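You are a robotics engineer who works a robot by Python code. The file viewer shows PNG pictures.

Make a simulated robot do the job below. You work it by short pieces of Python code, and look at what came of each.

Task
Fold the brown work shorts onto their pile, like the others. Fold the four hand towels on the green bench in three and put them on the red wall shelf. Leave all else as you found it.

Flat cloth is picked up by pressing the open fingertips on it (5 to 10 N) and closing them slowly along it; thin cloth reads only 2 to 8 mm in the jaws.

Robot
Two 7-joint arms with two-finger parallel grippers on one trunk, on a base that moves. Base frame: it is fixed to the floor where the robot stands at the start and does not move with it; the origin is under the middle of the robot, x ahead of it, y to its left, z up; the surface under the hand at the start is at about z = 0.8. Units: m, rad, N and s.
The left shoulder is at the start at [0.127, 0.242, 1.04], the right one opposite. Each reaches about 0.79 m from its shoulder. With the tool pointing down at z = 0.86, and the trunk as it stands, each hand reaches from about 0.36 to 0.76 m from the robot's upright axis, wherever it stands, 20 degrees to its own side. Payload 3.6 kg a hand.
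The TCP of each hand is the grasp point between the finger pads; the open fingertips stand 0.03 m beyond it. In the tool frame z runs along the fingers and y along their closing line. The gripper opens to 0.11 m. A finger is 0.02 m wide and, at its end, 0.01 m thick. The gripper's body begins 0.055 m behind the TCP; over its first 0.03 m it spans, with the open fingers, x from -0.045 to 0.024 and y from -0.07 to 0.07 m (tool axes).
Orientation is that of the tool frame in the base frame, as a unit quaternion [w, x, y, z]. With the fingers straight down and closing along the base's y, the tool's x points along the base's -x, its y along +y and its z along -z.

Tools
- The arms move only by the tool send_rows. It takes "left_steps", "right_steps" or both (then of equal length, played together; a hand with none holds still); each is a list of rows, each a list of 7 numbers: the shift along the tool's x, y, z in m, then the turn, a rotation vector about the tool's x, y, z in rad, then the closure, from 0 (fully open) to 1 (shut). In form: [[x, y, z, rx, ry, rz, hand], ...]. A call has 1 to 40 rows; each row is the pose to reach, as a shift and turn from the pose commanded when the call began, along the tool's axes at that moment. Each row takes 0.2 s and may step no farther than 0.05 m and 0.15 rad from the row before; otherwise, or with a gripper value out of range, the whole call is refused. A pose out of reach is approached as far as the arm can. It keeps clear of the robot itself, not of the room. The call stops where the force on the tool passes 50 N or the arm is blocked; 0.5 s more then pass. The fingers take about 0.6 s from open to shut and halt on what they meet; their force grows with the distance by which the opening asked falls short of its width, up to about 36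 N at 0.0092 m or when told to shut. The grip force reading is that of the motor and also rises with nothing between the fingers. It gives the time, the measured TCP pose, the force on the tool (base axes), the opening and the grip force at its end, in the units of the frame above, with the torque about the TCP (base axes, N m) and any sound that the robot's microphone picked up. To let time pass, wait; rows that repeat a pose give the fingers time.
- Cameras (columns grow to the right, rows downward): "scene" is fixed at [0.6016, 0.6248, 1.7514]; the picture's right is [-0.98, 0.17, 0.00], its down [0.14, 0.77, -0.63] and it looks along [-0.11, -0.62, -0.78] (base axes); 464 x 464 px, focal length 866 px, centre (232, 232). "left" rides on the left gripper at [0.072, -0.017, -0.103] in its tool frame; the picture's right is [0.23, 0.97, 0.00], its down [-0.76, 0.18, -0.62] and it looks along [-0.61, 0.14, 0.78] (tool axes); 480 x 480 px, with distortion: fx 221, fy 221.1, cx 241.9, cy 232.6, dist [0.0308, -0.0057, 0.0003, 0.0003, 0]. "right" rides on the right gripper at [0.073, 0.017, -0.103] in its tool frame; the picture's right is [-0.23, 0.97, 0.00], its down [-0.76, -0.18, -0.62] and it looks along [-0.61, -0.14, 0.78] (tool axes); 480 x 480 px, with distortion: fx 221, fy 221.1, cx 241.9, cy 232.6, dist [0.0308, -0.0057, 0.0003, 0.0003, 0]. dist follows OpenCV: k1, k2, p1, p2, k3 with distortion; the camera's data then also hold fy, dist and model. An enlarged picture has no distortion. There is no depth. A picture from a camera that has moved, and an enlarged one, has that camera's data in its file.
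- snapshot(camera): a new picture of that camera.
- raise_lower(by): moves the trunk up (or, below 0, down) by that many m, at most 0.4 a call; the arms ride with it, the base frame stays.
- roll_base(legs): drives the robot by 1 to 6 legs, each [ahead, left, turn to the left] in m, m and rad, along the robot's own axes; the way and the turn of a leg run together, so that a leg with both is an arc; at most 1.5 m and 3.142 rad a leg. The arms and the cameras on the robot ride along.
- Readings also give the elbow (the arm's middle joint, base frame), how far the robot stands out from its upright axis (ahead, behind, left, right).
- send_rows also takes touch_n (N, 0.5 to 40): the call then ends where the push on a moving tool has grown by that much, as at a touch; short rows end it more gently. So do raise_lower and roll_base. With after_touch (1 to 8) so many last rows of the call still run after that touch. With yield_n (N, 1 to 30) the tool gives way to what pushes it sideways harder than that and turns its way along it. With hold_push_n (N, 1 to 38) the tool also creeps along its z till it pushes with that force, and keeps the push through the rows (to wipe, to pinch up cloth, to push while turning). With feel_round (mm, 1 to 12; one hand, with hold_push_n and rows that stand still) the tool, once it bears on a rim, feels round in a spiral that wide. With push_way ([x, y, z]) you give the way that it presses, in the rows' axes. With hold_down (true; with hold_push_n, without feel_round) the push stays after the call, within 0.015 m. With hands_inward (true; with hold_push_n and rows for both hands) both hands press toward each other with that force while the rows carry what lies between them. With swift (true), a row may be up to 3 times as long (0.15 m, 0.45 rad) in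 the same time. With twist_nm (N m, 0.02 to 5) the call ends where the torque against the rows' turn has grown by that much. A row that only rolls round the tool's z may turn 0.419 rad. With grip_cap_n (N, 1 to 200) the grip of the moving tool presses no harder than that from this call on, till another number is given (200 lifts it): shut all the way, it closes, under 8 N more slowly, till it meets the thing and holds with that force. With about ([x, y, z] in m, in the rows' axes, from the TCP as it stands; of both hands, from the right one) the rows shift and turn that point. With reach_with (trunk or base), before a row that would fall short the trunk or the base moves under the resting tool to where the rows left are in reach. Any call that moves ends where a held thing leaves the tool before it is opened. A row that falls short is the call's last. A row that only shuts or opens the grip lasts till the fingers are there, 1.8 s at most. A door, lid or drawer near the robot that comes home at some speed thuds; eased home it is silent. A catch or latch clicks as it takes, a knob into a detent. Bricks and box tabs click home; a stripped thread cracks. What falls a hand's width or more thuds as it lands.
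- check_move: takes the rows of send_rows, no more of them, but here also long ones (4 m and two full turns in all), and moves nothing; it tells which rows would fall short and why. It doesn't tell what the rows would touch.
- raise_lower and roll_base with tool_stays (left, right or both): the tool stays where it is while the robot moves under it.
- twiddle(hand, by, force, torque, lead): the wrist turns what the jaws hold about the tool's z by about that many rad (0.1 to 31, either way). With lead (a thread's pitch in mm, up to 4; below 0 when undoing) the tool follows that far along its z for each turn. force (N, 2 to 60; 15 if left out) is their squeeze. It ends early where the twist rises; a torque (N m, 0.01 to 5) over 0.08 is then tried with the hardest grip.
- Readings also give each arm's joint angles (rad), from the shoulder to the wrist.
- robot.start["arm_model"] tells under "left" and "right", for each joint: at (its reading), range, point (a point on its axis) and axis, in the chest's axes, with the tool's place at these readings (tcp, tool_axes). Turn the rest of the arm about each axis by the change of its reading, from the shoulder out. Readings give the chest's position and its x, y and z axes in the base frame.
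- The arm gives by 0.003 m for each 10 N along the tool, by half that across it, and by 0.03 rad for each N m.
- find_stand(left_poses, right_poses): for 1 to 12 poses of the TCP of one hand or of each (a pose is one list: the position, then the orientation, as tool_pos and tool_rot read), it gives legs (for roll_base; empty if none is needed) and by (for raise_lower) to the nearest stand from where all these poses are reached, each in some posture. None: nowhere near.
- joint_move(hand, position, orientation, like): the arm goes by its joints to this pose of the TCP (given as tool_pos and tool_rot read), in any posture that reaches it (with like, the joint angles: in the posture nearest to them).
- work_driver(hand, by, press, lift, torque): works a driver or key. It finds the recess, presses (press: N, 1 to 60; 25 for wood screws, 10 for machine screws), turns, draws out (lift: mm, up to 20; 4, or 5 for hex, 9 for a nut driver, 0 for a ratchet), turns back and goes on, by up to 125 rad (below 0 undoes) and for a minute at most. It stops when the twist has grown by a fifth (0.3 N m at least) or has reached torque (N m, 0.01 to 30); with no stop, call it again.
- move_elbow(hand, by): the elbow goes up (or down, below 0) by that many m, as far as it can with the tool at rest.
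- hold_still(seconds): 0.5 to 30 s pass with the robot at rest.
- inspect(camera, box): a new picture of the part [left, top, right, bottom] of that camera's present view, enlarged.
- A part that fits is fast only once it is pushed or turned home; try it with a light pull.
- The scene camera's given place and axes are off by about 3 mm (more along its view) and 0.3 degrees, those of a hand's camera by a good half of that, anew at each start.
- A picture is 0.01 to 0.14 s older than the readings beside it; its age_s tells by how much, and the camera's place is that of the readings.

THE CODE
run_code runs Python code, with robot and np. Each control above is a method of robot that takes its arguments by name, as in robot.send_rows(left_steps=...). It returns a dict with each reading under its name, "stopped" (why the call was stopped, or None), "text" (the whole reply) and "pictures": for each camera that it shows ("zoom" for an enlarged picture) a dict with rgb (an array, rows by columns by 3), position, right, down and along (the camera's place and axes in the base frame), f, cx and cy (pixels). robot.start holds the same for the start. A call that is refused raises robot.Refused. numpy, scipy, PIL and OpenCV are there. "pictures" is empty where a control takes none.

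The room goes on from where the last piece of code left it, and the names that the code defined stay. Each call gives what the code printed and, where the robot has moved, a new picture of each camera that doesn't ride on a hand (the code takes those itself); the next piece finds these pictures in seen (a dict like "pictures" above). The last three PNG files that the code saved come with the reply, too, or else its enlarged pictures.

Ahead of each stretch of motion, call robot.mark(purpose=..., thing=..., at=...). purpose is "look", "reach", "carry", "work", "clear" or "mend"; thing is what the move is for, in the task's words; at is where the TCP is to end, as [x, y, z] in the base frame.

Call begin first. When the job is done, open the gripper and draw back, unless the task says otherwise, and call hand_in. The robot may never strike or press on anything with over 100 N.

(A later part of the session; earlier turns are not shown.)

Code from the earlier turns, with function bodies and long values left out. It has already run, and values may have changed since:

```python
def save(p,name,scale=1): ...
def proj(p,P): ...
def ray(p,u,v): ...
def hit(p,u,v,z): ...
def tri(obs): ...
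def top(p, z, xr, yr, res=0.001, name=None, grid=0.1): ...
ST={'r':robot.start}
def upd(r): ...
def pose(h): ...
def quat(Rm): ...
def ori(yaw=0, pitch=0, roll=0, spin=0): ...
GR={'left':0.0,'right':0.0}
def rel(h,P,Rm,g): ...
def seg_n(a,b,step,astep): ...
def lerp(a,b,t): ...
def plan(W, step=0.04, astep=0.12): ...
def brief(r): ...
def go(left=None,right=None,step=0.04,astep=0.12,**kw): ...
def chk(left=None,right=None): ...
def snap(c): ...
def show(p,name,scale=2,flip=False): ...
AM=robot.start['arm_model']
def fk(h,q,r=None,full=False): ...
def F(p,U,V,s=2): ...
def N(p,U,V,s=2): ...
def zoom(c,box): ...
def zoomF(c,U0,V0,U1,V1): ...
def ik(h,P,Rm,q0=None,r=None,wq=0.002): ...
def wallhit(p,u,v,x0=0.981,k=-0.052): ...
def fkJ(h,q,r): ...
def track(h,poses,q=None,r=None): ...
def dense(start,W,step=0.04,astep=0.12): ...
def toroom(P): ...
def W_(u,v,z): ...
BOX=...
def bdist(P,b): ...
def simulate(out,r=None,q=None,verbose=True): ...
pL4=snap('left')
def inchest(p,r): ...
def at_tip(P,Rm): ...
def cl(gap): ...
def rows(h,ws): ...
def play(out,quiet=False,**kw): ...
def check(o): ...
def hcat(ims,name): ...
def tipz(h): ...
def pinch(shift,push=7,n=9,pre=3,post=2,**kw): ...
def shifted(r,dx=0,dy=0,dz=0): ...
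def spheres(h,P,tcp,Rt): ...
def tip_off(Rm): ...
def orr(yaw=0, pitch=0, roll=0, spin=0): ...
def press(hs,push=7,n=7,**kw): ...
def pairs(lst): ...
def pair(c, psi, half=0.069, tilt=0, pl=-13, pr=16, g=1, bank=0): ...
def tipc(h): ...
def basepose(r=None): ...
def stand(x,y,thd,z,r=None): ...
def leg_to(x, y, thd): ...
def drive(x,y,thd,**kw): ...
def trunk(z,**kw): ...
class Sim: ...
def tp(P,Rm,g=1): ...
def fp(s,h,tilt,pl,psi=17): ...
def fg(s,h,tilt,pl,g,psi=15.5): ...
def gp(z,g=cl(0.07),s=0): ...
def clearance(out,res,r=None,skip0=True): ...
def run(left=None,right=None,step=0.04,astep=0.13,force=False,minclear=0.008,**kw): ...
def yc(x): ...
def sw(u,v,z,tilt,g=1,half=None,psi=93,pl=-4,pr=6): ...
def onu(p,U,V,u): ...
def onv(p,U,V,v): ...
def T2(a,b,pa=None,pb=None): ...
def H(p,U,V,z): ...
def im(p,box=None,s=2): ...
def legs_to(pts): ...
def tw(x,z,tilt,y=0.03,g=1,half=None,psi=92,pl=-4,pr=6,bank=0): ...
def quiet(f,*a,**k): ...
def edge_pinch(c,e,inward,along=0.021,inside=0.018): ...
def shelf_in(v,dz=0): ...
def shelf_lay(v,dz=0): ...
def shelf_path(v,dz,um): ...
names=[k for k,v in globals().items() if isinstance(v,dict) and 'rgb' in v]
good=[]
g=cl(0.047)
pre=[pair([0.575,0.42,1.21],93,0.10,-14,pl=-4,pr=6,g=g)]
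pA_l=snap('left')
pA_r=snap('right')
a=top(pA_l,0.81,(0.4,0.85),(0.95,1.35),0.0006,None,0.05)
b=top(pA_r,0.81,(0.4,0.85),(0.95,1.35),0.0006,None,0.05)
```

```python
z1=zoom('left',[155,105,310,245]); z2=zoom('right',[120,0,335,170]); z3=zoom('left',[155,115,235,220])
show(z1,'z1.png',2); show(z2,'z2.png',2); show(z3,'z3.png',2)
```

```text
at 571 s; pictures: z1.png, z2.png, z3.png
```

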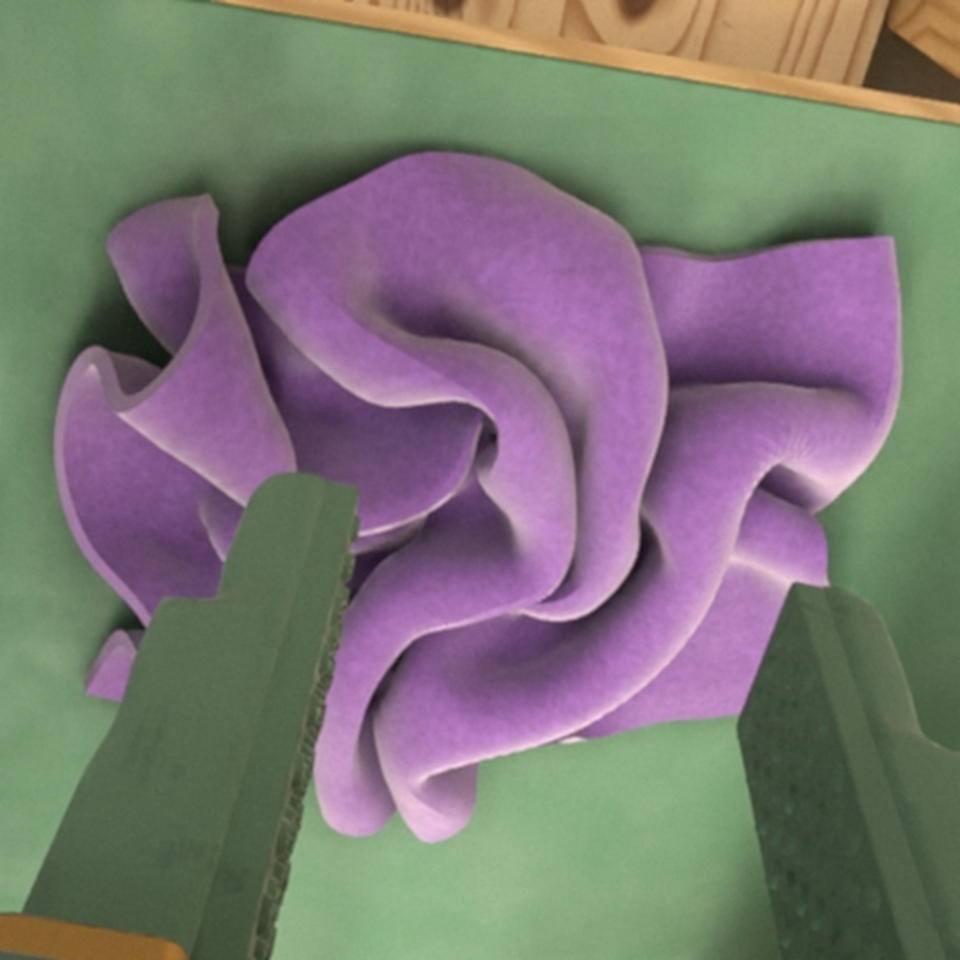

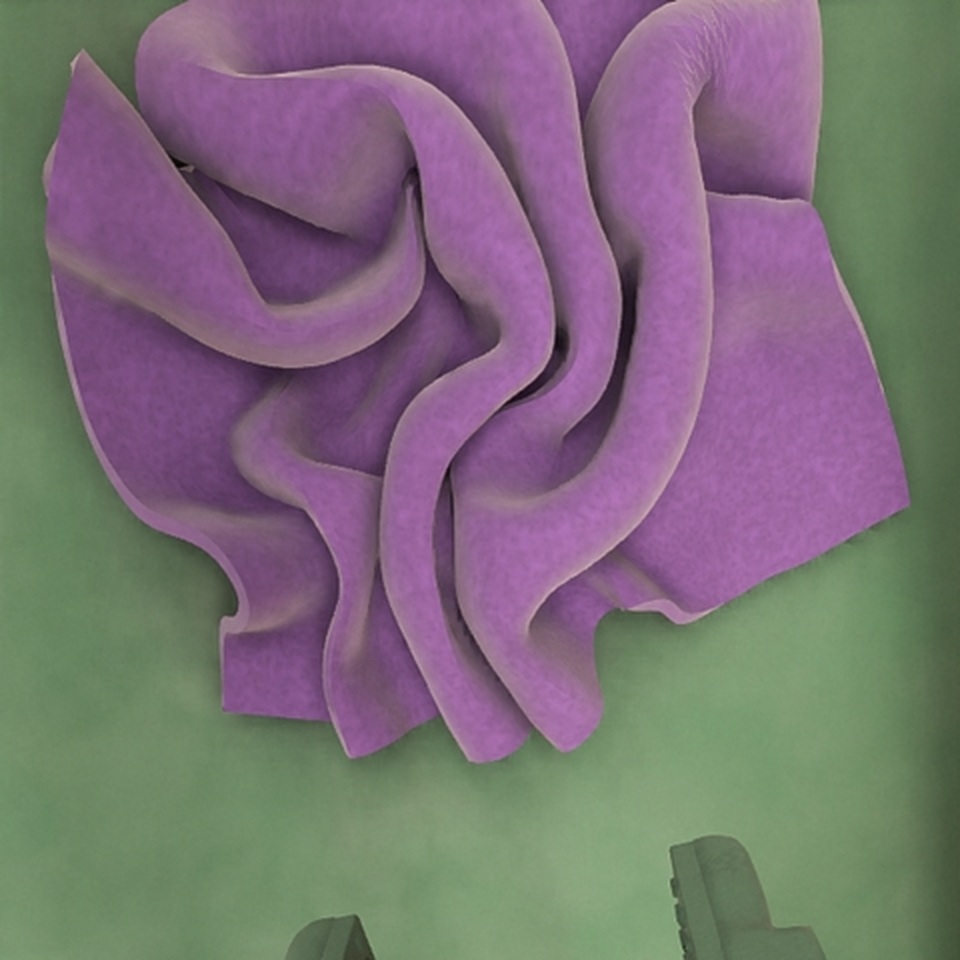

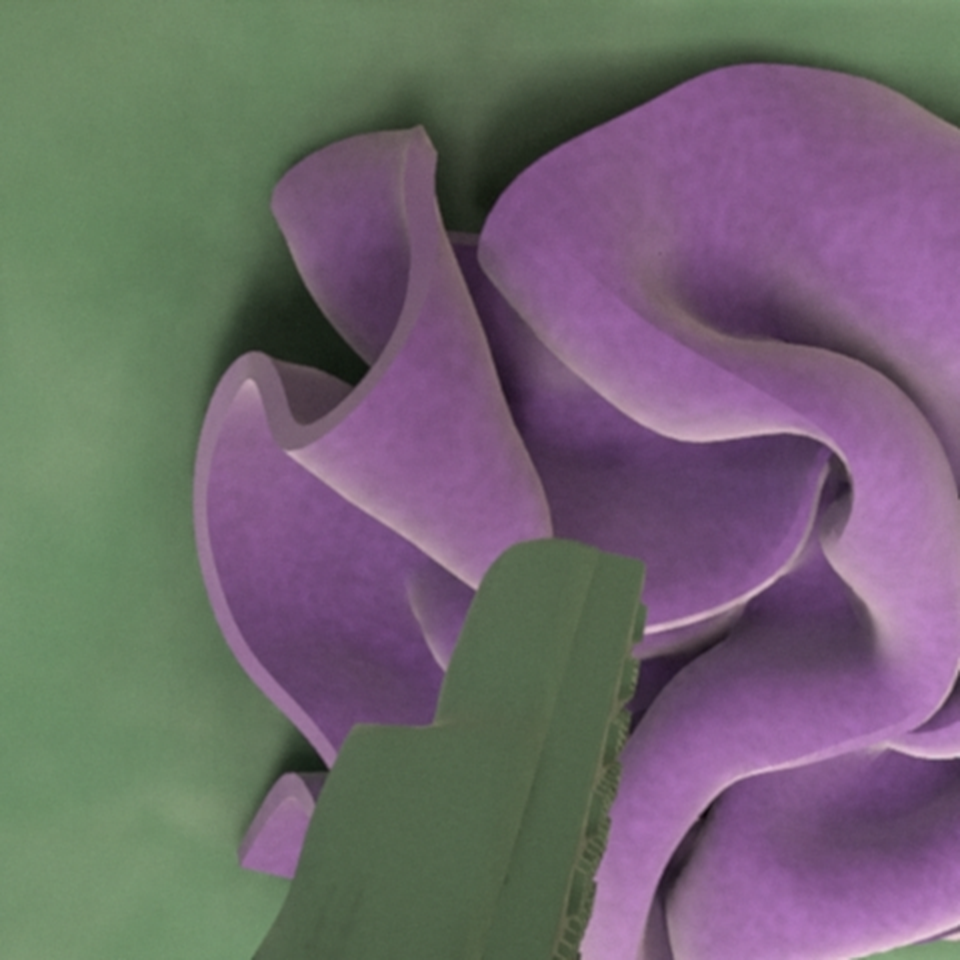

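```python
cL=np.array(H(z1,892,238,0.808)); eL=np.array(H(z1,899,360,0.81)); cR=np.array(H(z2,909,505,0.805)); eR=np.array(H(z2,880,385,0.805))
PL,nL,dL=edge_pinch(cL,eL,np.array([-1,0,0.]),along=0.016,inside=0.012); PR,nR,dR=edge_pinch(cR,eR,np.array([-1,0,0.]),along=0.018,inside=0.009)
yl=np.degrees(np.arctan2(-dL[1],-dL[0])); yr=np.degrees(np.arctan2(dR[1],dR[0])); print(cL,eL,cR,eR,PL,yl,PR,yr)
BOX['bench']=([0.385,0.41,0.7],[0.98,1.215,0.795])
g=cl(0.034)
for bx,cz in((0.05,1.13),(0.05,1.08),(0.065,1.1),(0.065,1.06)):
    print('---',bx,cz)
    S=Sim(); quiet(S.stand,bx,1.135,3,cz)
    RL=orr(yl,-24,4,180); RR=orr(yr,24,4,180)
    S.go(left=[tp([PL[0]-0.01,PL[1]+0.01,0.865],orr(yl,-22,0,180),g),tp([*PL[:2],0.835],RL,g),tp([*PL[:2],0.807],RL,g)],right=[tp([PR[0]-0.01,PR[1]-0.01,0.865],orr(yr,22,0,180),g),tp([*PR[:2],0.835],RR,g),tp([*PR[:2],0.807],RR,g)],step=0.02)
```

```text
[0.706 1.218 0.808] [0.723 1.188 0.81 ] [0.742 1.063 0.805] [0.733 1.099 0.805] [0.70344793 1.19816349 0.808     ] 119.5387822595581 [0.72890308 1.07827974 0.805     ] 104.03624346792648
--- 0.05 1.13
left n 14 maxerr 0.000@13 aerr 0.00@13 q [ 1.48  0.22 -1.39  0.95  1.88 -1.34 -0.06] elbow [0.43 1.44 1.04] {}
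right n 14 maxerr 0.015@13 aerr 0.04@13 q [ 1.6   0.03 -1.64  0.29 -1.63  1.66 -2.06] elbow [0.46 0.93 1.07] {'red': (-0.031, 'fore', 5)}
 arms (0.052, 'box', 'cam', 0)
--- 0.05 1.08
left n 12 maxerr 0.000@11 aerr 0.00@11 q [ 1.61  0.31 -1.39  1.16  1.92 -1.42  0.11] elbow [0.45 1.47 1.01] {}
right n 12 maxerr 0.000@10 aerr 0.00@7 q [ 1.74  0.09 -1.68  0.41 -1.62  1.76 -2.02] elbow [0.49 0.92 1.04] {'red': (-0.022, 'fore', 4)}
 arms (0.052, 'box', 'cam', 0)
--- 0.065 1.1
left n 13 maxerr 0.000@12 aerr 0.00@12 q [ 1.55  0.32 -1.4   1.19  1.88 -1.38  0.11] elbow [0.45 1.47 1.02] {}
right n 13 maxerr 0.000@11 aerr 0.00@10 q [ 1.69  0.14 -1.66  0.53 -1.62  1.69 -1.94] elbow [0.49 0.9  1.05] {'red': (-0.032, 'fore', 4)}
 arms (0.052, 'box', 'cam', 0)
--- 0.065 1.06
left n 11 maxerr 0.000@10 aerr 0.00@10 q [ 1.66  0.37 -1.4   1.32  1.93 -1.44  0.22] elbow [0.46 1.49 1.  ] {}
right n 11 maxerr 0.000@10 aerr 0.00@6 q [ 1.8   0.27 -1.65  0.8  -1.63  1.68 -1.78] elbow [0.51 0.86 1.04] {'red': (-0.019, 'fore', 3)}
 arms (0.053, 'box', 'cam', 0)
at 571 s; pictures: none, as the robot has not moved
```

```python
for bx,by,cz,pl,pr in((0.06,1.135,1.08,-24,12),(0.06,1.16,1.08,-26,8),(0.06,1.18,1.08,-24,12),(0.06,1.16,1.05,-24,12)):
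    print('---',bx,by,cz,pl,pr)
    S=Sim(); quiet(S.stand,bx,by,3,cz)
    RL=orr(yl-5,pl,4,180); RR=orr(yr,pr,4,180)
    S.go(left=[tp([PL[0]-0.02,PL[1]+0.015,0.87],orr(yl-5,pl,-8,180),g),tp([*PL[:2],0.835],RL,g),tp([*PL[:2],0.807],RL,g)],right=[tp([PR[0]-0.02,PR[1]-0.012,0.865],orr(yr,pr,-12,180),g),tp([*PR[:2],0.83],orr(yr,pr,0,180),g),tp([*PR[:2],0.807],RR,g)],step=0.02)
```

```text
--- 0.06 1.135 1.08 -24 12
left n 13 maxerr 0.000@12 aerr 0.00@12 q [ 1.6   0.32 -1.37  1.18  1.95 -1.46  0.04] elbow [0.45 1.47 1.01] {}
right n 13 maxerr 0.000@10 aerr 0.00@10 q [ 1.8   0.12 -1.76  0.65 -1.74  1.72 -1.79] elbow [0.5  0.91 1.06] {'red': (-0.003, 'fore', 4)}
 arms (0.034, 'box', 'cam', 10)
--- 0.06 1.16 1.08 -26 8
left n 12 maxerr 0.000@11 aerr 0.00@11 q [ 1.58  0.28 -1.36  1.17  1.91 -1.42  0.05] elbow [0.46 1.48 1.  ] {}
right n 12 maxerr 0.000@9 aerr 0.00@9 q [ 1.83  0.17 -1.8   0.73 -1.77  1.72 -1.76] elbow [0.5  0.92 1.07] {'red': (0.007, 'fore', 4)}
 arms (0.028, 'box', 'cam', 9)
--- 0.06 1.18 1.08 -24 12
left n 13 maxerr 0.000@2 aerr 0.00@2 q [ 1.6   0.2  -1.38  1.11  1.92 -1.44  0.08] elbow [0.46 1.48 1.01] {}
right n 13 maxerr 0.000@10 aerr 0.00@10 q [ 1.82  0.25 -1.77  0.77 -1.73  1.7  -1.8 ] elbow [0.5  0.91 1.06] {'red': (0.005, 'fore', 5)}
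 arms (0.034, 'box', 'cam', 10)
--- 0.06 1.16 1.05 -24 12
left n 11 maxerr 0.000@10 aerr 0.00@10 q [ 1.68  0.29 -1.37  1.24  1.97 -1.5   0.16] elbow [0.47 1.49 0.99] {}
right n 11 maxerr 0.000@8 aerr 0.00@8 q [ 1.91  0.27 -1.75  0.88 -1.75  1.73 -1.72] elbow [0.51 0.89 1.05] {'red': (0.008, 'fore', 3)}
 arms (0.034, 'box', 'cam', 8)
at 571 s; pictures: none, as the robot has not moved
```

```python
pl_=snap('left'); pr_=snap('right')
show(pl_,'a.png'); show(pr_,'b.png')
hcat([top(pl_,0.803,(0.42,0.82),(0.94,1.3),0.0006,grid=0.05),top(pr_,0.803,(0.42,0.82),(0.94,1.3),0.0006,grid=0.05)],'c.png')
print([m for m in dir(Sim) if not m.startswith('__')])
```

```text
['go', 'pose', 'stand']
at 571 s; pictures: a.png, b.png, c.png
```

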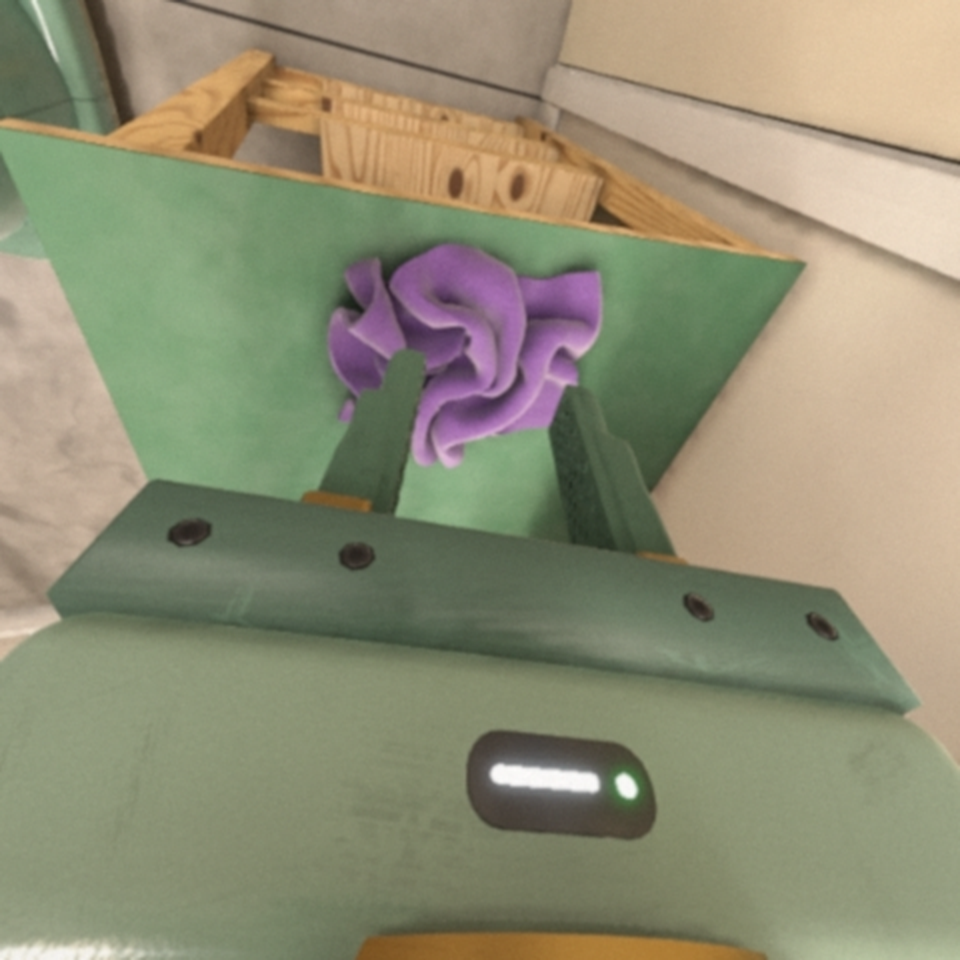

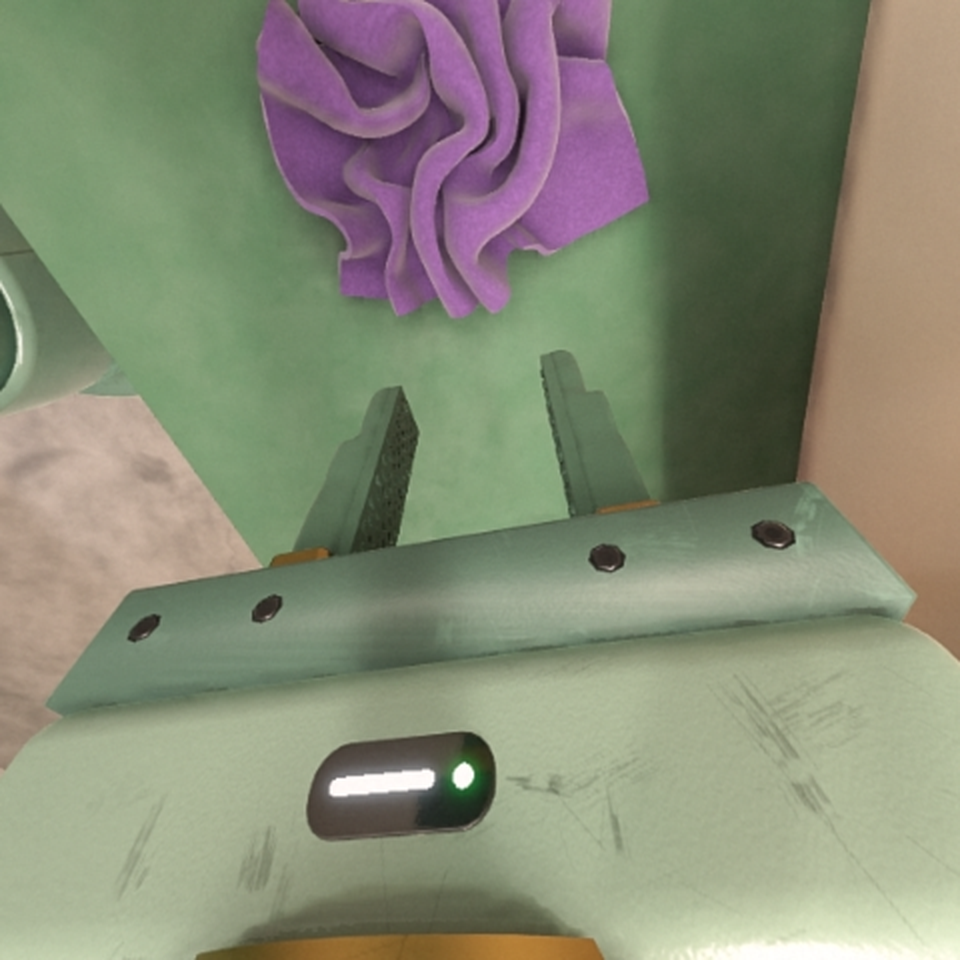

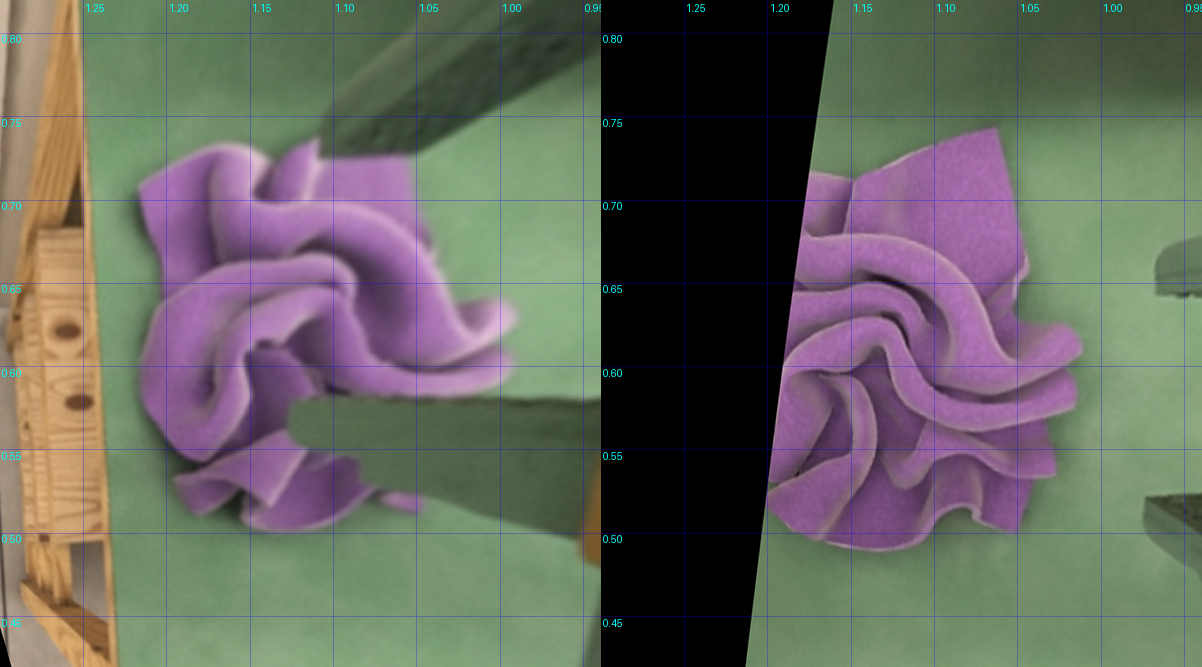

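```python
def evalpath(S,Ls,Rs):
    res=quiet(S.go,left=Ls,right=Rs)
    worst=(9,);err=0
    for h in res:
        for i,s in enumerate(res[h]):
            t,Rt,P,J=fkJ(h,s['q'],S.r); sp=spheres(h,P,t,Rt); C=np.array([a[0] for a in sp]); rad=np.array([a[1] for a in sp])
            err=max(err,s['err'])
            for n in ('red','cab','wall'):
                d=bdist(C,BOX[n])-rad
                if d.min()<worst[0]: worst=(round(float(d.min()),3),h,n,sp[d.argmin()][2],i)
    return worst,round(err,3),np.round(res['right'][-1]['elbow'],2),np.round(res['left'][-1]['q'],2),np.round(res['right'][-1]['q'],2)
def LRw(z,tilt,pl,pr,back=0.0):
    return tp([PL[0]-back,PL[1],z],orr(114.5,pl,tilt,180),g),tp([PR[0]-back,PR[1],z],orr(104,pr,tilt,180),g)
out=[]
for bx,by,th,cz in [(0.06,1.16,3,1.08),(0.06,1.18,3,1.03),(0.05,1.18,3,1.0),(0.03,1.16,3,0.97),(0.02,1.16,3,0.95),(0.05,1.22,-3,1.02),(0.05,1.2,8,1.02),(0.05,1.14,10,1.02),(0.05,1.25,0,1.02)]:
  for pr in (4,10):
    S=Sim()
    quiet(S.stand,x=bx,y=by,thd=th,z=cz)
    a=LRw(0.87,-10,-22,pr,0.03); b=LRw(0.85,-2,-24,pr,0.0); c=LRw(0.81,3,-24,pr)
    print((bx,by,th,cz),pr,evalpath(S,[a[0],b[0],c[0]],[a[1],b[1],c[1]]))
```

```text
(0.06, 1.16, 3, 1.08) 4 ((0.012, 'right', 'red', 'fore', 4), np.float64(0.0), array([0.5 , 0.92, 1.07]), array([ 1.6 ,  0.26, -1.37,  1.16,  1.91, -1.45,  0.08]), array([ 1.85,  0.17, -1.82,  0.78, -1.82,  1.71, -1.7 ]))
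(0.06, 1.16, 3, 1.08) 10 ((0.008, 'right', 'red', 'fore', 2), np.float64(0.0), array([0.5 , 0.9 , 1.07]), array([ 1.6 ,  0.26, -1.37,  1.16,  1.91, -1.45,  0.08]), array([ 1.83,  0.21, -1.77,  0.78, -1.76,  1.69, -1.74]))
(0.06, 1.18, 3, 1.03) 4 ((0.017, 'right', 'red', 'fore', 4), np.float64(0.0), array([0.51, 0.89, 1.05]), array([ 1.75,  0.27, -1.37,  1.29,  1.97, -1.52,  0.24]), array([ 2.02,  0.32, -1.81,  1.04, -1.83,  1.78, -1.62]))
(0.06, 1.18, 3, 1.03) 10 ((0.017, 'right', 'red', 'fore', 4), np.float64(0.0), array([0.51, 0.88, 1.05]), array([ 1.75,  0.27, -1.37,  1.29,  1.97, -1.52,  0.24]), array([ 1.99,  0.36, -1.76,  1.03, -1.77,  1.75, -1.66]))
(0.05, 1.18, 3, 1.0) 4 ((0.022, 'right', 'red', 'fore', 4), np.float64(0.0), array([0.51, 0.89, 1.04]), array([ 1.84,  0.27, -1.36,  1.31,  2.02, -1.58,  0.29]), array([ 2.12,  0.33, -1.8 ,  1.06, -1.83,  1.84, -1.64]))
(0.05, 1.18, 3, 1.0) 10 ((0.023, 'right', 'red', 'fore', 4), np.float64(0.0), array([0.51, 0.88, 1.03]), array([ 1.84,  0.27, -1.36,  1.31,  2.02, -1.58,  0.29]), array([ 2.09,  0.37, -1.75,  1.05, -1.78,  1.81, -1.67]))
(0.03, 1.16, 3, 0.97) 4 ((0.029, 'right', 'red', 'fore', 4), np.float64(0.0), array([0.51, 0.9 , 1.02]), array([ 1.94,  0.3 , -1.33,  1.29,  2.1 , -1.65,  0.28]), array([ 2.2 ,  0.24, -1.8 ,  0.94, -1.83,  1.92, -1.71]))
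(0.03, 1.16, 3, 0.97) 10 ((0.026, 'right', 'red', 'fore', 3), np.float64(0.0), array([0.51, 0.88, 1.02]), array([ 1.94,  0.3 , -1.33,  1.29,  2.1 , -1.65,  0.28]), array([ 2.17,  0.29, -1.75,  0.94, -1.78,  1.89, -1.72]))
(0.02, 1.16, 3, 0.95) 4 ((0.034, 'right', 'red', 'fore', 4), np.float64(0.0), array([0.51, 0.9 , 1.01]), array([ 2.  ,  0.29, -1.32,  1.27,  2.14, -1.69,  0.3 ]), array([ 2.27,  0.23, -1.8 ,  0.91, -1.83,  1.96, -1.75]))
(0.02, 1.16, 3, 0.95) 10 ((0.028, 'right', 'red', 'fore', 3), np.float64(0.0), array([0.51, 0.89, 1.01]), array([ 2.  ,  0.29, -1.32,  1.27,  2.14, -1.69,  0.3 ]), array([ 2.24,  0.27, -1.75,  0.91, -1.78,  1.94, -1.76]))
(0.05, 1.22, -3, 1.02) 4 ((0.029, 'right', 'red', 'fore', 5), np.float64(0.0), array([0.49, 0.94, 1.05]), array([ 1.79,  0.35, -1.38,  1.36,  1.96, -1.52,  0.35]), array([ 2.04,  0.15, -1.83,  0.8 , -1.81,  1.84, -1.83]))
(0.05, 1.22, -3, 1.02) 10 ((0.025, 'right', 'red', 'fore', 4), np.float64(0.0), array([0.49, 0.93, 1.04]), array([ 1.79,  0.35, -1.38,  1.36,  1.96, -1.52,  0.35]), array([ 2.01,  0.18, -1.78,  0.77, -1.76,  1.83, -1.88]))
(0.05, 1.2, 8, 1.02) 4 ((0.019, 'right', 'red', 'fore', 5), np.float64(0.0), array([0.52, 0.89, 1.05]), array([ 1.79,  0.02, -1.35,  1.04,  1.98, -1.56,  0.16]), array([ 2.07,  0.53, -1.82,  1.19, -1.85,  1.79, -1.61]))
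(0.05, 1.2, 8, 1.02) 10 ((0.02, 'right', 'red', 'fore', 5), np.float64(0.0), array([0.51, 0.87, 1.04]), array([ 1.79,  0.02, -1.35,  1.04,  1.98, -1.56,  0.16]), array([ 2.04,  0.57, -1.77,  1.18, -1.79,  1.76, -1.65]))
(0.05, 1.14, 10, 1.02) 4 ((0.014, 'right', 'red', 'fore', 4), np.float64(0.0), array([0.53, 0.87, 1.05]), array([ 1.78,  0.11, -1.33,  1.09,  2.02, -1.59,  0.1 ]), array([ 2.06,  0.45, -1.8 ,  1.16, -1.85,  1.78, -1.52]))
(0.05, 1.14, 10, 1.02) 10 ((0.016, 'right', 'red', 'fore', 4), np.float64(0.0), array([0.53, 0.85, 1.04]), array([ 1.78,  0.11, -1.33,  1.09,  2.02, -1.59,  0.1 ]), array([ 2.03,  0.5 , -1.75,  1.16, -1.79,  1.75, -1.54]))
(0.05, 1.25, 0, 1.02) 4 ((0.03, 'right', 'red', 'fore', 4), np.float64(0.0), array([0.49, 0.93, 1.05]), array([ 1.79,  0.16, -1.38,  1.19,  1.94, -1.52,  0.32]), array([ 2.06,  0.35, -1.83,  0.97, -1.82,  1.81, -1.79]))
(0.05, 1.25, 0, 1.02) 10 ((0.026, 'right', 'red', 'fore', 3), np.float64(0.0), array([0.49, 0.92, 1.04]), array([ 1.79,  0.16, -1.38,  1.19,  1.94, -1.52,  0.32]), array([ 2.03,  0.38, -1.79,  0.94, -1.76,  1.81, -1.85]))
at 571 s; pictures: none, as the robot has not moved
```

```python
for bx,by,th,cz in [(0.05,1.22,0,1.045),(0.05,1.24,0,1.045),(0.05,1.26,0,1.045),(0.05,1.24,3,1.045),(0.05,1.27,3,1.045),(0.04,1.24,0,1.045),(0.05,1.23,-2,1.045)]:
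  for pr in (2,6):
    S=Sim()
    quiet(S.stand,x=bx,y=by,thd=th,stay=True); quiet(S.stand,z=cz)
    a=LRw(0.87,-12,-22,pr,0.035); b=LRw(0.845,-2,-24,pr,0.0); c=LRw(0.81,3,-24,pr)
    print((bx,by,th,cz),pr,evalpath(S,[a[0],b[0],c[0]],[a[1],b[1],c[1]]))
print(AM['right']['range'])
```

```text
(0.05, 1.22, 0, 1.045) 2 ((0.03, 'right', 'red', 'fore', 5), np.float64(0.0), array([0.49, 0.94, 1.06]), array([ 1.71,  0.22, -1.38,  1.19,  1.93, -1.48,  0.23]), array([ 1.97,  0.22, -1.85,  0.84, -1.83,  1.78, -1.79]))
(0.05, 1.22, 0, 1.045) 6 ((0.026, 'right', 'red', 'fore', 5), np.float64(0.0), array([0.49, 0.93, 1.06]), array([ 1.71,  0.22, -1.38,  1.19,  1.93, -1.48,  0.23]), array([ 1.95,  0.24, -1.82,  0.82, -1.79,  1.77, -1.82]))
(0.05, 1.24, 0, 1.045) 2 ((0.032, 'right', 'red', 'fore', 5), np.float64(0.0), array([0.49, 0.94, 1.06]), array([ 1.72,  0.16, -1.39,  1.14,  1.92, -1.48,  0.24]), array([ 1.97,  0.27, -1.85,  0.87, -1.83,  1.78, -1.8 ]))
(0.05, 1.24, 0, 1.045) 6 ((0.028, 'right', 'red', 'fore', 5), np.float64(0.0), array([0.48, 0.94, 1.06]), array([ 1.72,  0.16, -1.39,  1.14,  1.92, -1.48,  0.24]), array([ 1.96,  0.29, -1.83,  0.85, -1.79,  1.77, -1.84]))
(0.05, 1.26, 0, 1.045) 2 ((0.035, 'right', 'red', 'fore', 5), np.float64(0.0), array([0.48, 0.95, 1.06]), array([ 1.72,  0.1 , -1.39,  1.08,  1.91, -1.47,  0.24]), array([ 1.98,  0.31, -1.86,  0.89, -1.84,  1.78, -1.82]))
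(0.05, 1.26, 0, 1.045) 6 ((0.031, 'right', 'red', 'fore', 5), np.float64(0.0), array([0.48, 0.94, 1.06]), array([ 1.72,  0.1 , -1.39,  1.08,  1.91, -1.47,  0.24]), array([ 1.96,  0.33, -1.83,  0.87, -1.79,  1.77, -1.86]))
(0.05, 1.24, 3, 1.045) 2 ((0.03, 'right', 'red', 'fore', 5), np.float64(0.0), array([0.49, 0.93, 1.06]), array([ 1.72,  0.05, -1.38,  1.03,  1.92, -1.49,  0.18]), array([ 1.99,  0.39, -1.85,  0.99, -1.85,  1.76, -1.74]))
(0.05, 1.24, 3, 1.045) 6 ((0.026, 'right', 'red', 'fore', 5), np.float64(0.0), array([0.49, 0.92, 1.06]), array([ 1.72,  0.05, -1.38,  1.03,  1.92, -1.49,  0.18]), array([ 1.97,  0.41, -1.83,  0.97, -1.8 ,  1.75, -1.78]))
(0.05, 1.27, 3, 1.045) 2 ((0.034, 'right', 'red', 'fore', 5), np.float64(0.0), array([0.49, 0.94, 1.07]), array([ 1.73, -0.04, -1.38,  0.93,  1.91, -1.47,  0.17]), array([ 1.99,  0.45, -1.86,  1.01, -1.85,  1.76, -1.78]))
(0.05, 1.27, 3, 1.045) 6 ((0.03, 'right', 'red', 'fore', 5), np.float64(0.0), array([0.49, 0.93, 1.06]), array([ 1.73, -0.04, -1.38,  0.93,  1.91, -1.47,  0.17]), array([ 1.98,  0.47, -1.84,  0.99, -1.79,  1.75, -1.82]))
(0.04, 1.24, 0, 1.045) 2 ((0.036, 'right', 'red', 'fore', 5), np.float64(0.0), array([0.48, 0.96, 1.06]), array([ 1.72,  0.13, -1.38,  1.07,  1.93, -1.48,  0.19]), array([ 1.96,  0.22, -1.86,  0.76, -1.83,  1.8 , -1.87]))
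(0.04, 1.24, 0, 1.045) 6 ((0.031, 'right', 'red', 'fore', 5), np.float64(0.0), array([0.48, 0.95, 1.05]), array([ 1.72,  0.13, -1.38,  1.07,  1.93, -1.48,  0.19]), array([ 1.95,  0.24, -1.84,  0.74, -1.78,  1.79, -1.91]))
(0.05, 1.23, -2, 1.045) 2 ((0.033, 'right', 'red', 'fore', 5), np.float64(0.0), array([0.48, 0.95, 1.06]), array([ 1.72,  0.26, -1.39,  1.23,  1.92, -1.47,  0.27]), array([ 1.96,  0.16, -1.86,  0.75, -1.83,  1.8 , -1.85]))
(0.05, 1.23, -2, 1.045) 6 ((0.029, 'right', 'red', 'fore', 5), np.float64(0.0), array([0.48, 0.95, 1.05]), array([ 1.72,  0.26, -1.39,  1.23,  1.92, -1.47,  0.27]), array([ 1.95,  0.18, -1.83,  0.73, -1.79,  1.79, -1.88]))
[[-1.15192, 2.96706], [-0.40143, 2.56563], [-2.56563, 2.56563], [0.03491, 2.51327], [-2.86234, 2.86234], [-2.86234, 2.86234], [-3.00197, 3.00197]]
at 571 s; pictures: none, as the robot has not moved
```

```python
for pl,pr in ((-24,6),(-26,8),(-24,10)):
    S=Sim(); quiet(S.stand,x=0.05,y=1.245,thd=1,stay=True); quiet(S.stand,z=1.045)
    a=LRw(0.87,-12,pl+2,pr,0.035); b=LRw(0.845,-2,pl,pr,0.0); c=LRw(0.81,3,pl,pr)
    print(pl,pr); S.go(left=[a[0],b[0],c[0]],right=[a[1],b[1],c[1]])
S=Sim(); S.stand(x=0.05,y=1.245,thd=1,stay=True); S.stand(z=1.045)
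```

```text
-24 6
left n 8 maxerr 0.000@6 aerr 0.00@6 q [ 1.72  0.11 -1.39  1.09  1.92 -1.48  0.22] elbow [0.48 1.5  1.  ] {}
right n 8 maxerr 0.000@6 aerr 0.00@6 q [ 1.96  0.34 -1.83  0.9  -1.79  1.76 -1.82] elbow [0.49 0.93 1.06] {'red': (0.028, 'fore', 5)}
 arms (0.009, 'box', 'cam', 4)
-26 8
left n 8 maxerr 0.000@6 aerr 0.00@6 q [ 1.7   0.13 -1.37  1.13  1.89 -1.44  0.21] elbow [0.48 1.51 0.99] {}
right n 8 maxerr 0.000@6 aerr 0.00@6 q [ 1.96  0.35 -1.82  0.89 -1.77  1.76 -1.84] elbow [0.49 0.93 1.06] {'red': (0.027, 'fore', 5)}
 arms (0.019, 'box', 'cam', 4)
-24 10
left n 8 maxerr 0.000@6 aerr 0.00@6 q [ 1.72  0.11 -1.39  1.09  1.92 -1.48  0.22] elbow [0.48 1.5  1.  ] {}
right n 8 maxerr 0.000@6 aerr 0.00@6 q [ 1.95  0.36 -1.8   0.87 -1.74  1.76 -1.86] elbow [0.49 0.93 1.05] {'red': (0.026, 'fore', 4)}
 arms (0.02, 'box', 'cam', 4)
stand [0.05 1.25 1.   1.13] err 0.000 {'left': [0.54, 1.24, 1.05], 'right': [0.55, 1.03, 1.05]}
left n 1 maxerr 0.000@0 aerr 0.00@0 q [ 2.07  0.21 -1.55  1.7   2.2  -1.86  0.52] elbow [0.44 1.53 1.21] {}
right n 1 maxerr 0.000@0 aerr 0.00@0 q [ 2.19  0.96 -1.7   2.02 -1.96  1.72 -1.06] elbow [0.34 0.77 1.2 ] {}
 arms (0.05, 'box', 'cam', 0)
stand [0.05 1.25 1.   1.04] err 0.000 {'left': [0.54, 1.24, 0.97], 'right': [0.55, 1.03, 0.97]}
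left n 1 maxerr 0.000@0 aerr 0.00@0 q [ 2.19  0.22 -1.54  1.81  2.23 -1.87  0.63] elbow [0.47 1.53 1.13] {}
right n 1 maxerr 0.000@0 aerr 0.00@0 q [ 2.28  1.01 -1.65  2.14 -1.97  1.76 -1.01] elbow [0.36 0.76 1.11] {}
 arms (0.05, 'box', 'cam', 0)
at 571 s; pictures: none, as the robot has not moved
```

```python
robot.mark(purpose='reach',thing='purple hand towel',at=[0.716,1.138,0.84])
r=drive(0.048,1.245,1,tool_stays='both')
assert not r['stopped']
r=trunk(1.045)
assert not r['stopped']
a=LRw(0.875,-12,-23,9,0.035); b=LRw(0.852,-3,-25,9,0.003)
r=run(left=[a[0],b[0]],right=[a[1],b[1]])
print(tipc('left'),tipc('right'),r['right_elbow'])
pl_=snap('left'); pr_=snap('right')
show(pl_,'a.png'); show(pr_,'b.png')
hcat([top(pl_,0.805,(0.62,0.80),(1.1,1.28),0.0003,grid=0.02),top(pr_,0.805,(0.62,0.80),(1.0,1.18),0.0003,grid=0.02)],'c.png')
```

```text
base [0.049 1.247] 1.2 z 1.129 stopped None []
chest [0.16, 1.2487, 1.0446] stopped None []
left n 6 maxerr 0.000@5 aerr 0.00@5 q [ 1.9   0.15 -1.56  1.23  1.96 -1.36  0.29] elbow [0.49 1.52 1.05] {}
right n 6 maxerr 0.000@5 aerr 0.00@5 q [ 1.94  0.49 -1.58  1.1  -1.97  1.81 -1.75] elbow [0.47 0.89 1.06] {'red': (0.029, 'fore', 3)}
 arms (0.02, 'box', 'cam', 3)
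t=578.1 stopped=None
 left pos [0.6946, 1.2093, 0.8764] F [-0.8, -0.3, 0.4] gap 0.034 gf 0.0
 right pos [0.7273, 1.0732, 0.8778] F [-0.1, -0.3, 1.0] gap 0.0343 gf 0.1
 left joints allow a turn about the tool's z of: [3.316, -3.316] | right joints allow a turn about the tool's z of: [5.061, -1.222] | stops so far: 3
[0.70106472 1.19839703 0.84920933] [0.7274462  1.07807872 0.84819972] [0.4769, 0.894, 1.055]
at 578 s; pictures: scene, a.png, b.png, c.png
```

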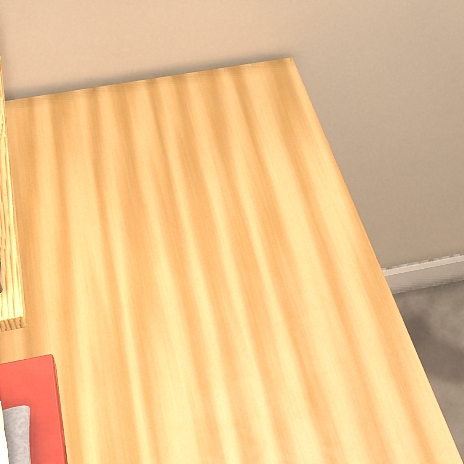

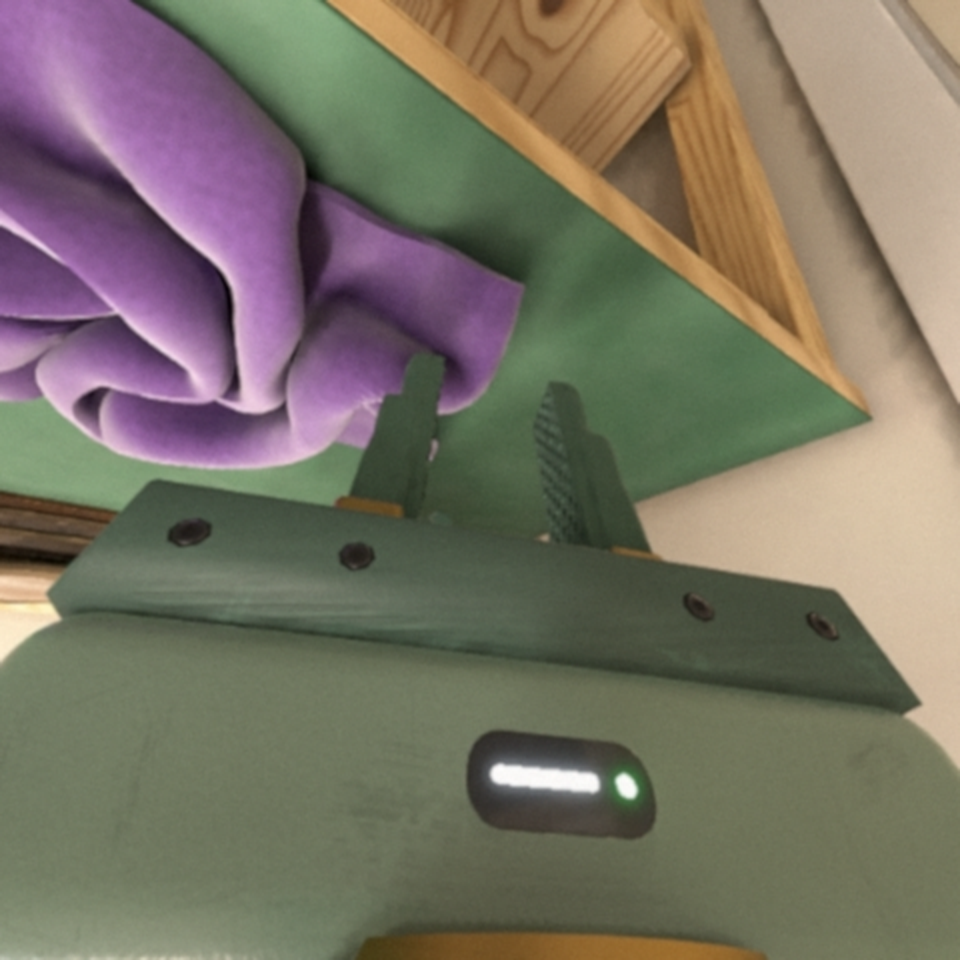

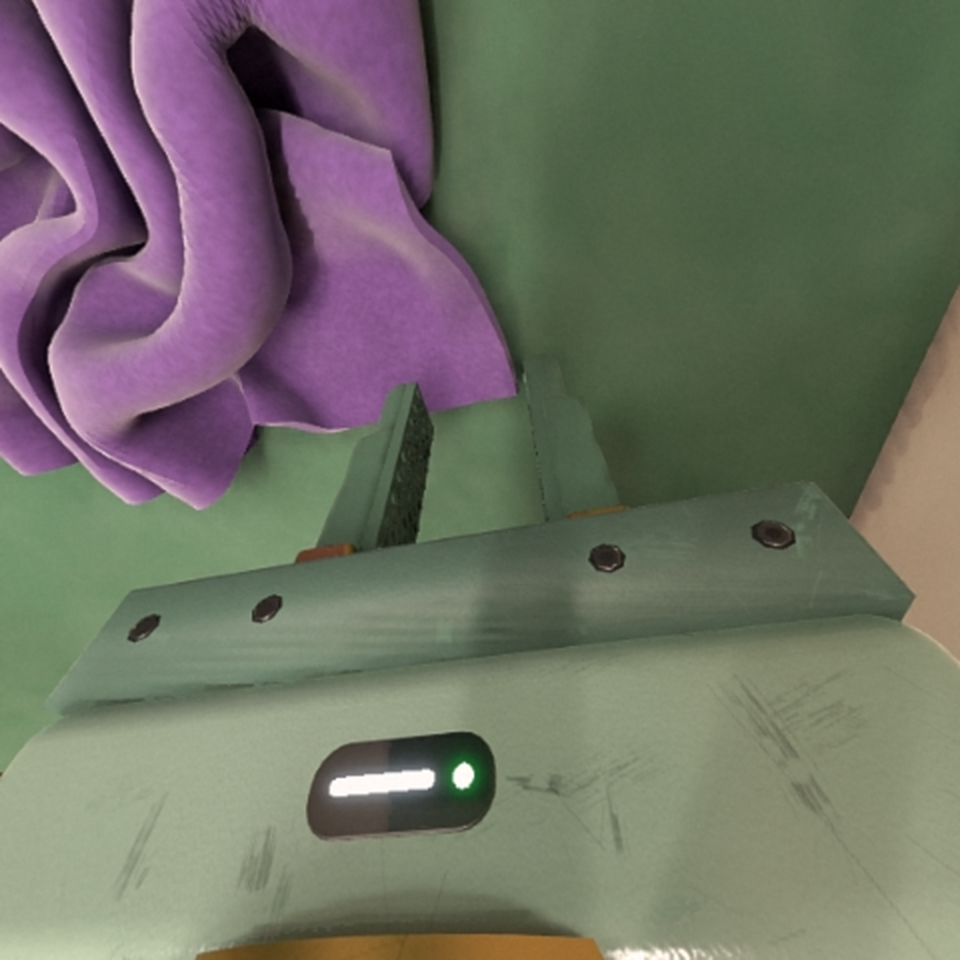

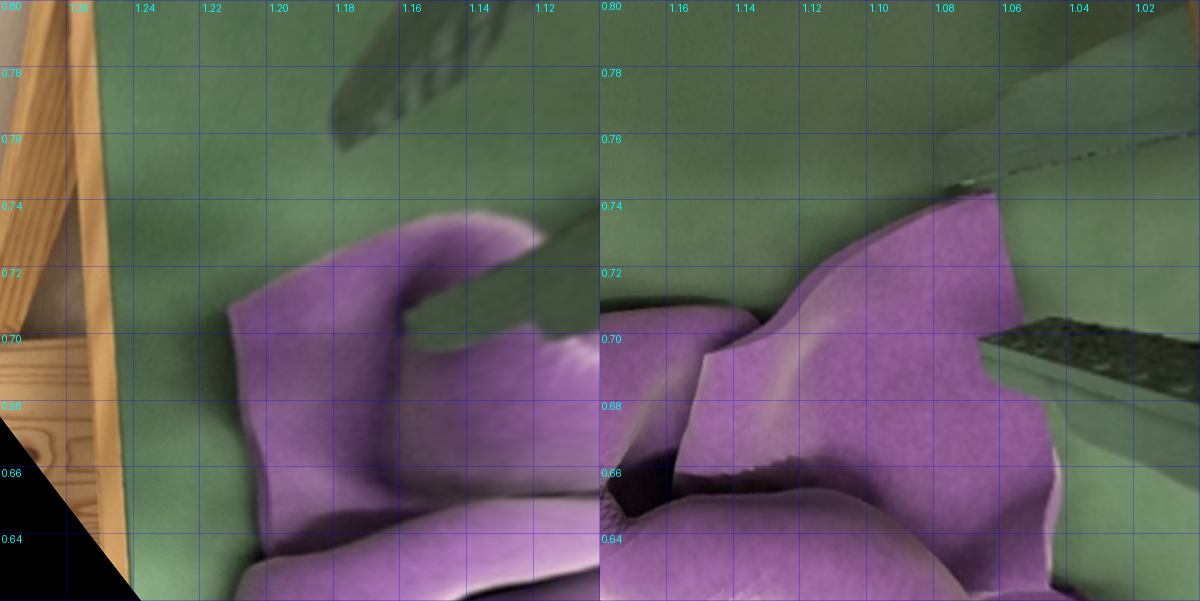

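```python
PL=np.array([0.7035,1.1965,0.808]); PR=np.array([0.7310,1.080,0.805])
c=(tp([PL[0],PL[1],0.817],orr(114.5,-24,2,180),g),tp([PR[0],PR[1],0.814],orr(104,9,2,180),g))
r=run(left=[c[0]],right=[c[1]],step=0.02)
r=press(['left','right'],7,5)
print(tipc('left'),tipc('right'))
pl_=snap('left'); pr_=snap('right')
hcat([im(pl_,(140,100,340,280),3),im(pr_,(140,100,340,280),3)],'a.png')
```

```text
left n 2 maxerr 0.000@1 aerr 0.00@1 q [ 1.82  0.11 -1.55  1.11  2.01 -1.37  0.21] elbow [0.49 1.5  1.02] {}
right n 2 maxerr 0.000@1 aerr 0.00@1 q [ 1.89  0.39 -1.62  0.92 -1.96  1.84 -1.85] elbow [0.49 0.92 1.04] {'red': (0.049, 'fore', 0)}
 arms (0.025, 'box', 'cam', 1)
t=579.5 stopped=None
 left pos [0.7, 1.2088, 0.8445] F [-0.6, -0.5, 1.0] gap 0.034 gf 0.1
 right pos [0.7331, 1.0759, 0.8443] F [0.1, -0.3, 1.0] gap 0.0343 gf 0.0
 left joints allow a turn about the tool's z of: [3.316, -3.316] | right joints allow a turn about the tool's z of: [5.061, -1.047] | stops so far: 3
t=580.9 stopped=None
 left pos [0.7012, 1.2065, 0.8398] F [-1.0, 1.2, 3.4] gap 0.034 gf 0.0
 right pos [0.7317, 1.0772, 0.837] F [0.3, -1.3, 2.0] gap 0.0343 gf 0.0
 left_mean force: [-0.85, 0.46, 1.97] | right_mean force: [0.13, -0.6, 1.13] | left joints allow a turn about the tool's z of: [3.142, -3.316] | right joints allow a turn about the tool's z of: [5.061, -1.222] | stops so far: 3
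[0.70535666 1.19501362 0.81239954] [0.72955738 1.08162832 0.8074061 ]
at 581 s; pictures: scene, a.png
```

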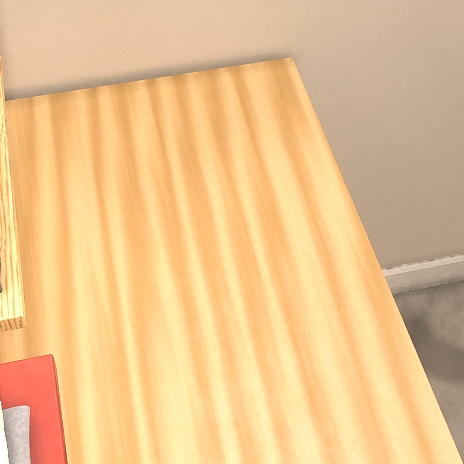

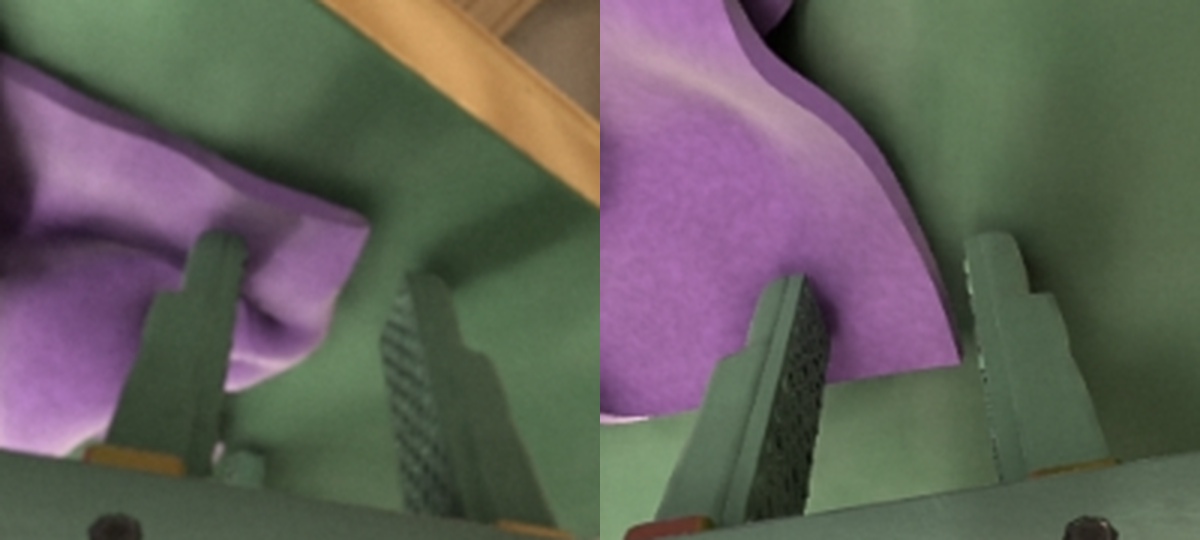

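```python
print(ST['r']['t'],tipc('left'),tipc('right'),GR)
nl=np.array([np.cos(np.radians(204.5)),np.sin(np.radians(204.5)),0]); nr=np.array([np.cos(np.radians(194)),np.sin(np.radians(194)),0])
r=pinch({'left':0.010*nl,'right':0.010*nr},push=7,pre=3,n=7)
print(tipc('left'),tipc('right'))
pl_=snap('left'); pr_=snap('right')
hcat([im(pl_,(140,100,340,280),3),im(pr_,(140,100,340,280),3)],'a.png')
```

```text
580.9 [0.70535666 1.19501362 0.81239954] [0.72955738 1.08162832 0.8074061 ] {'left': 0.6909090909090909, 'right': 0.6909090909090909}
t=583.5 stopped=None
 left pos [0.6935, 1.2025, 0.8389] F [3.1, 3.0, 6.2] gap 0.0075 gf 7.7
 right pos [0.7231, 1.0753, 0.8368] F [3.9, -0.4, 6.3] gap 0.0065 gf 4.8
 left_mean force: [3.01, 2.8, 6.55] | right_mean force: [4.26, -0.52, 6.88] | left joints allow a turn about the tool's z of: [3.316, -3.316] | right joints allow a turn about the tool's z of: [5.061, -1.222] | stops so far: 3
[0.69776513 1.19087262 0.81157578] [0.72122221 1.07958968 0.80716771]
at 584 s; pictures: scene, a.png
```

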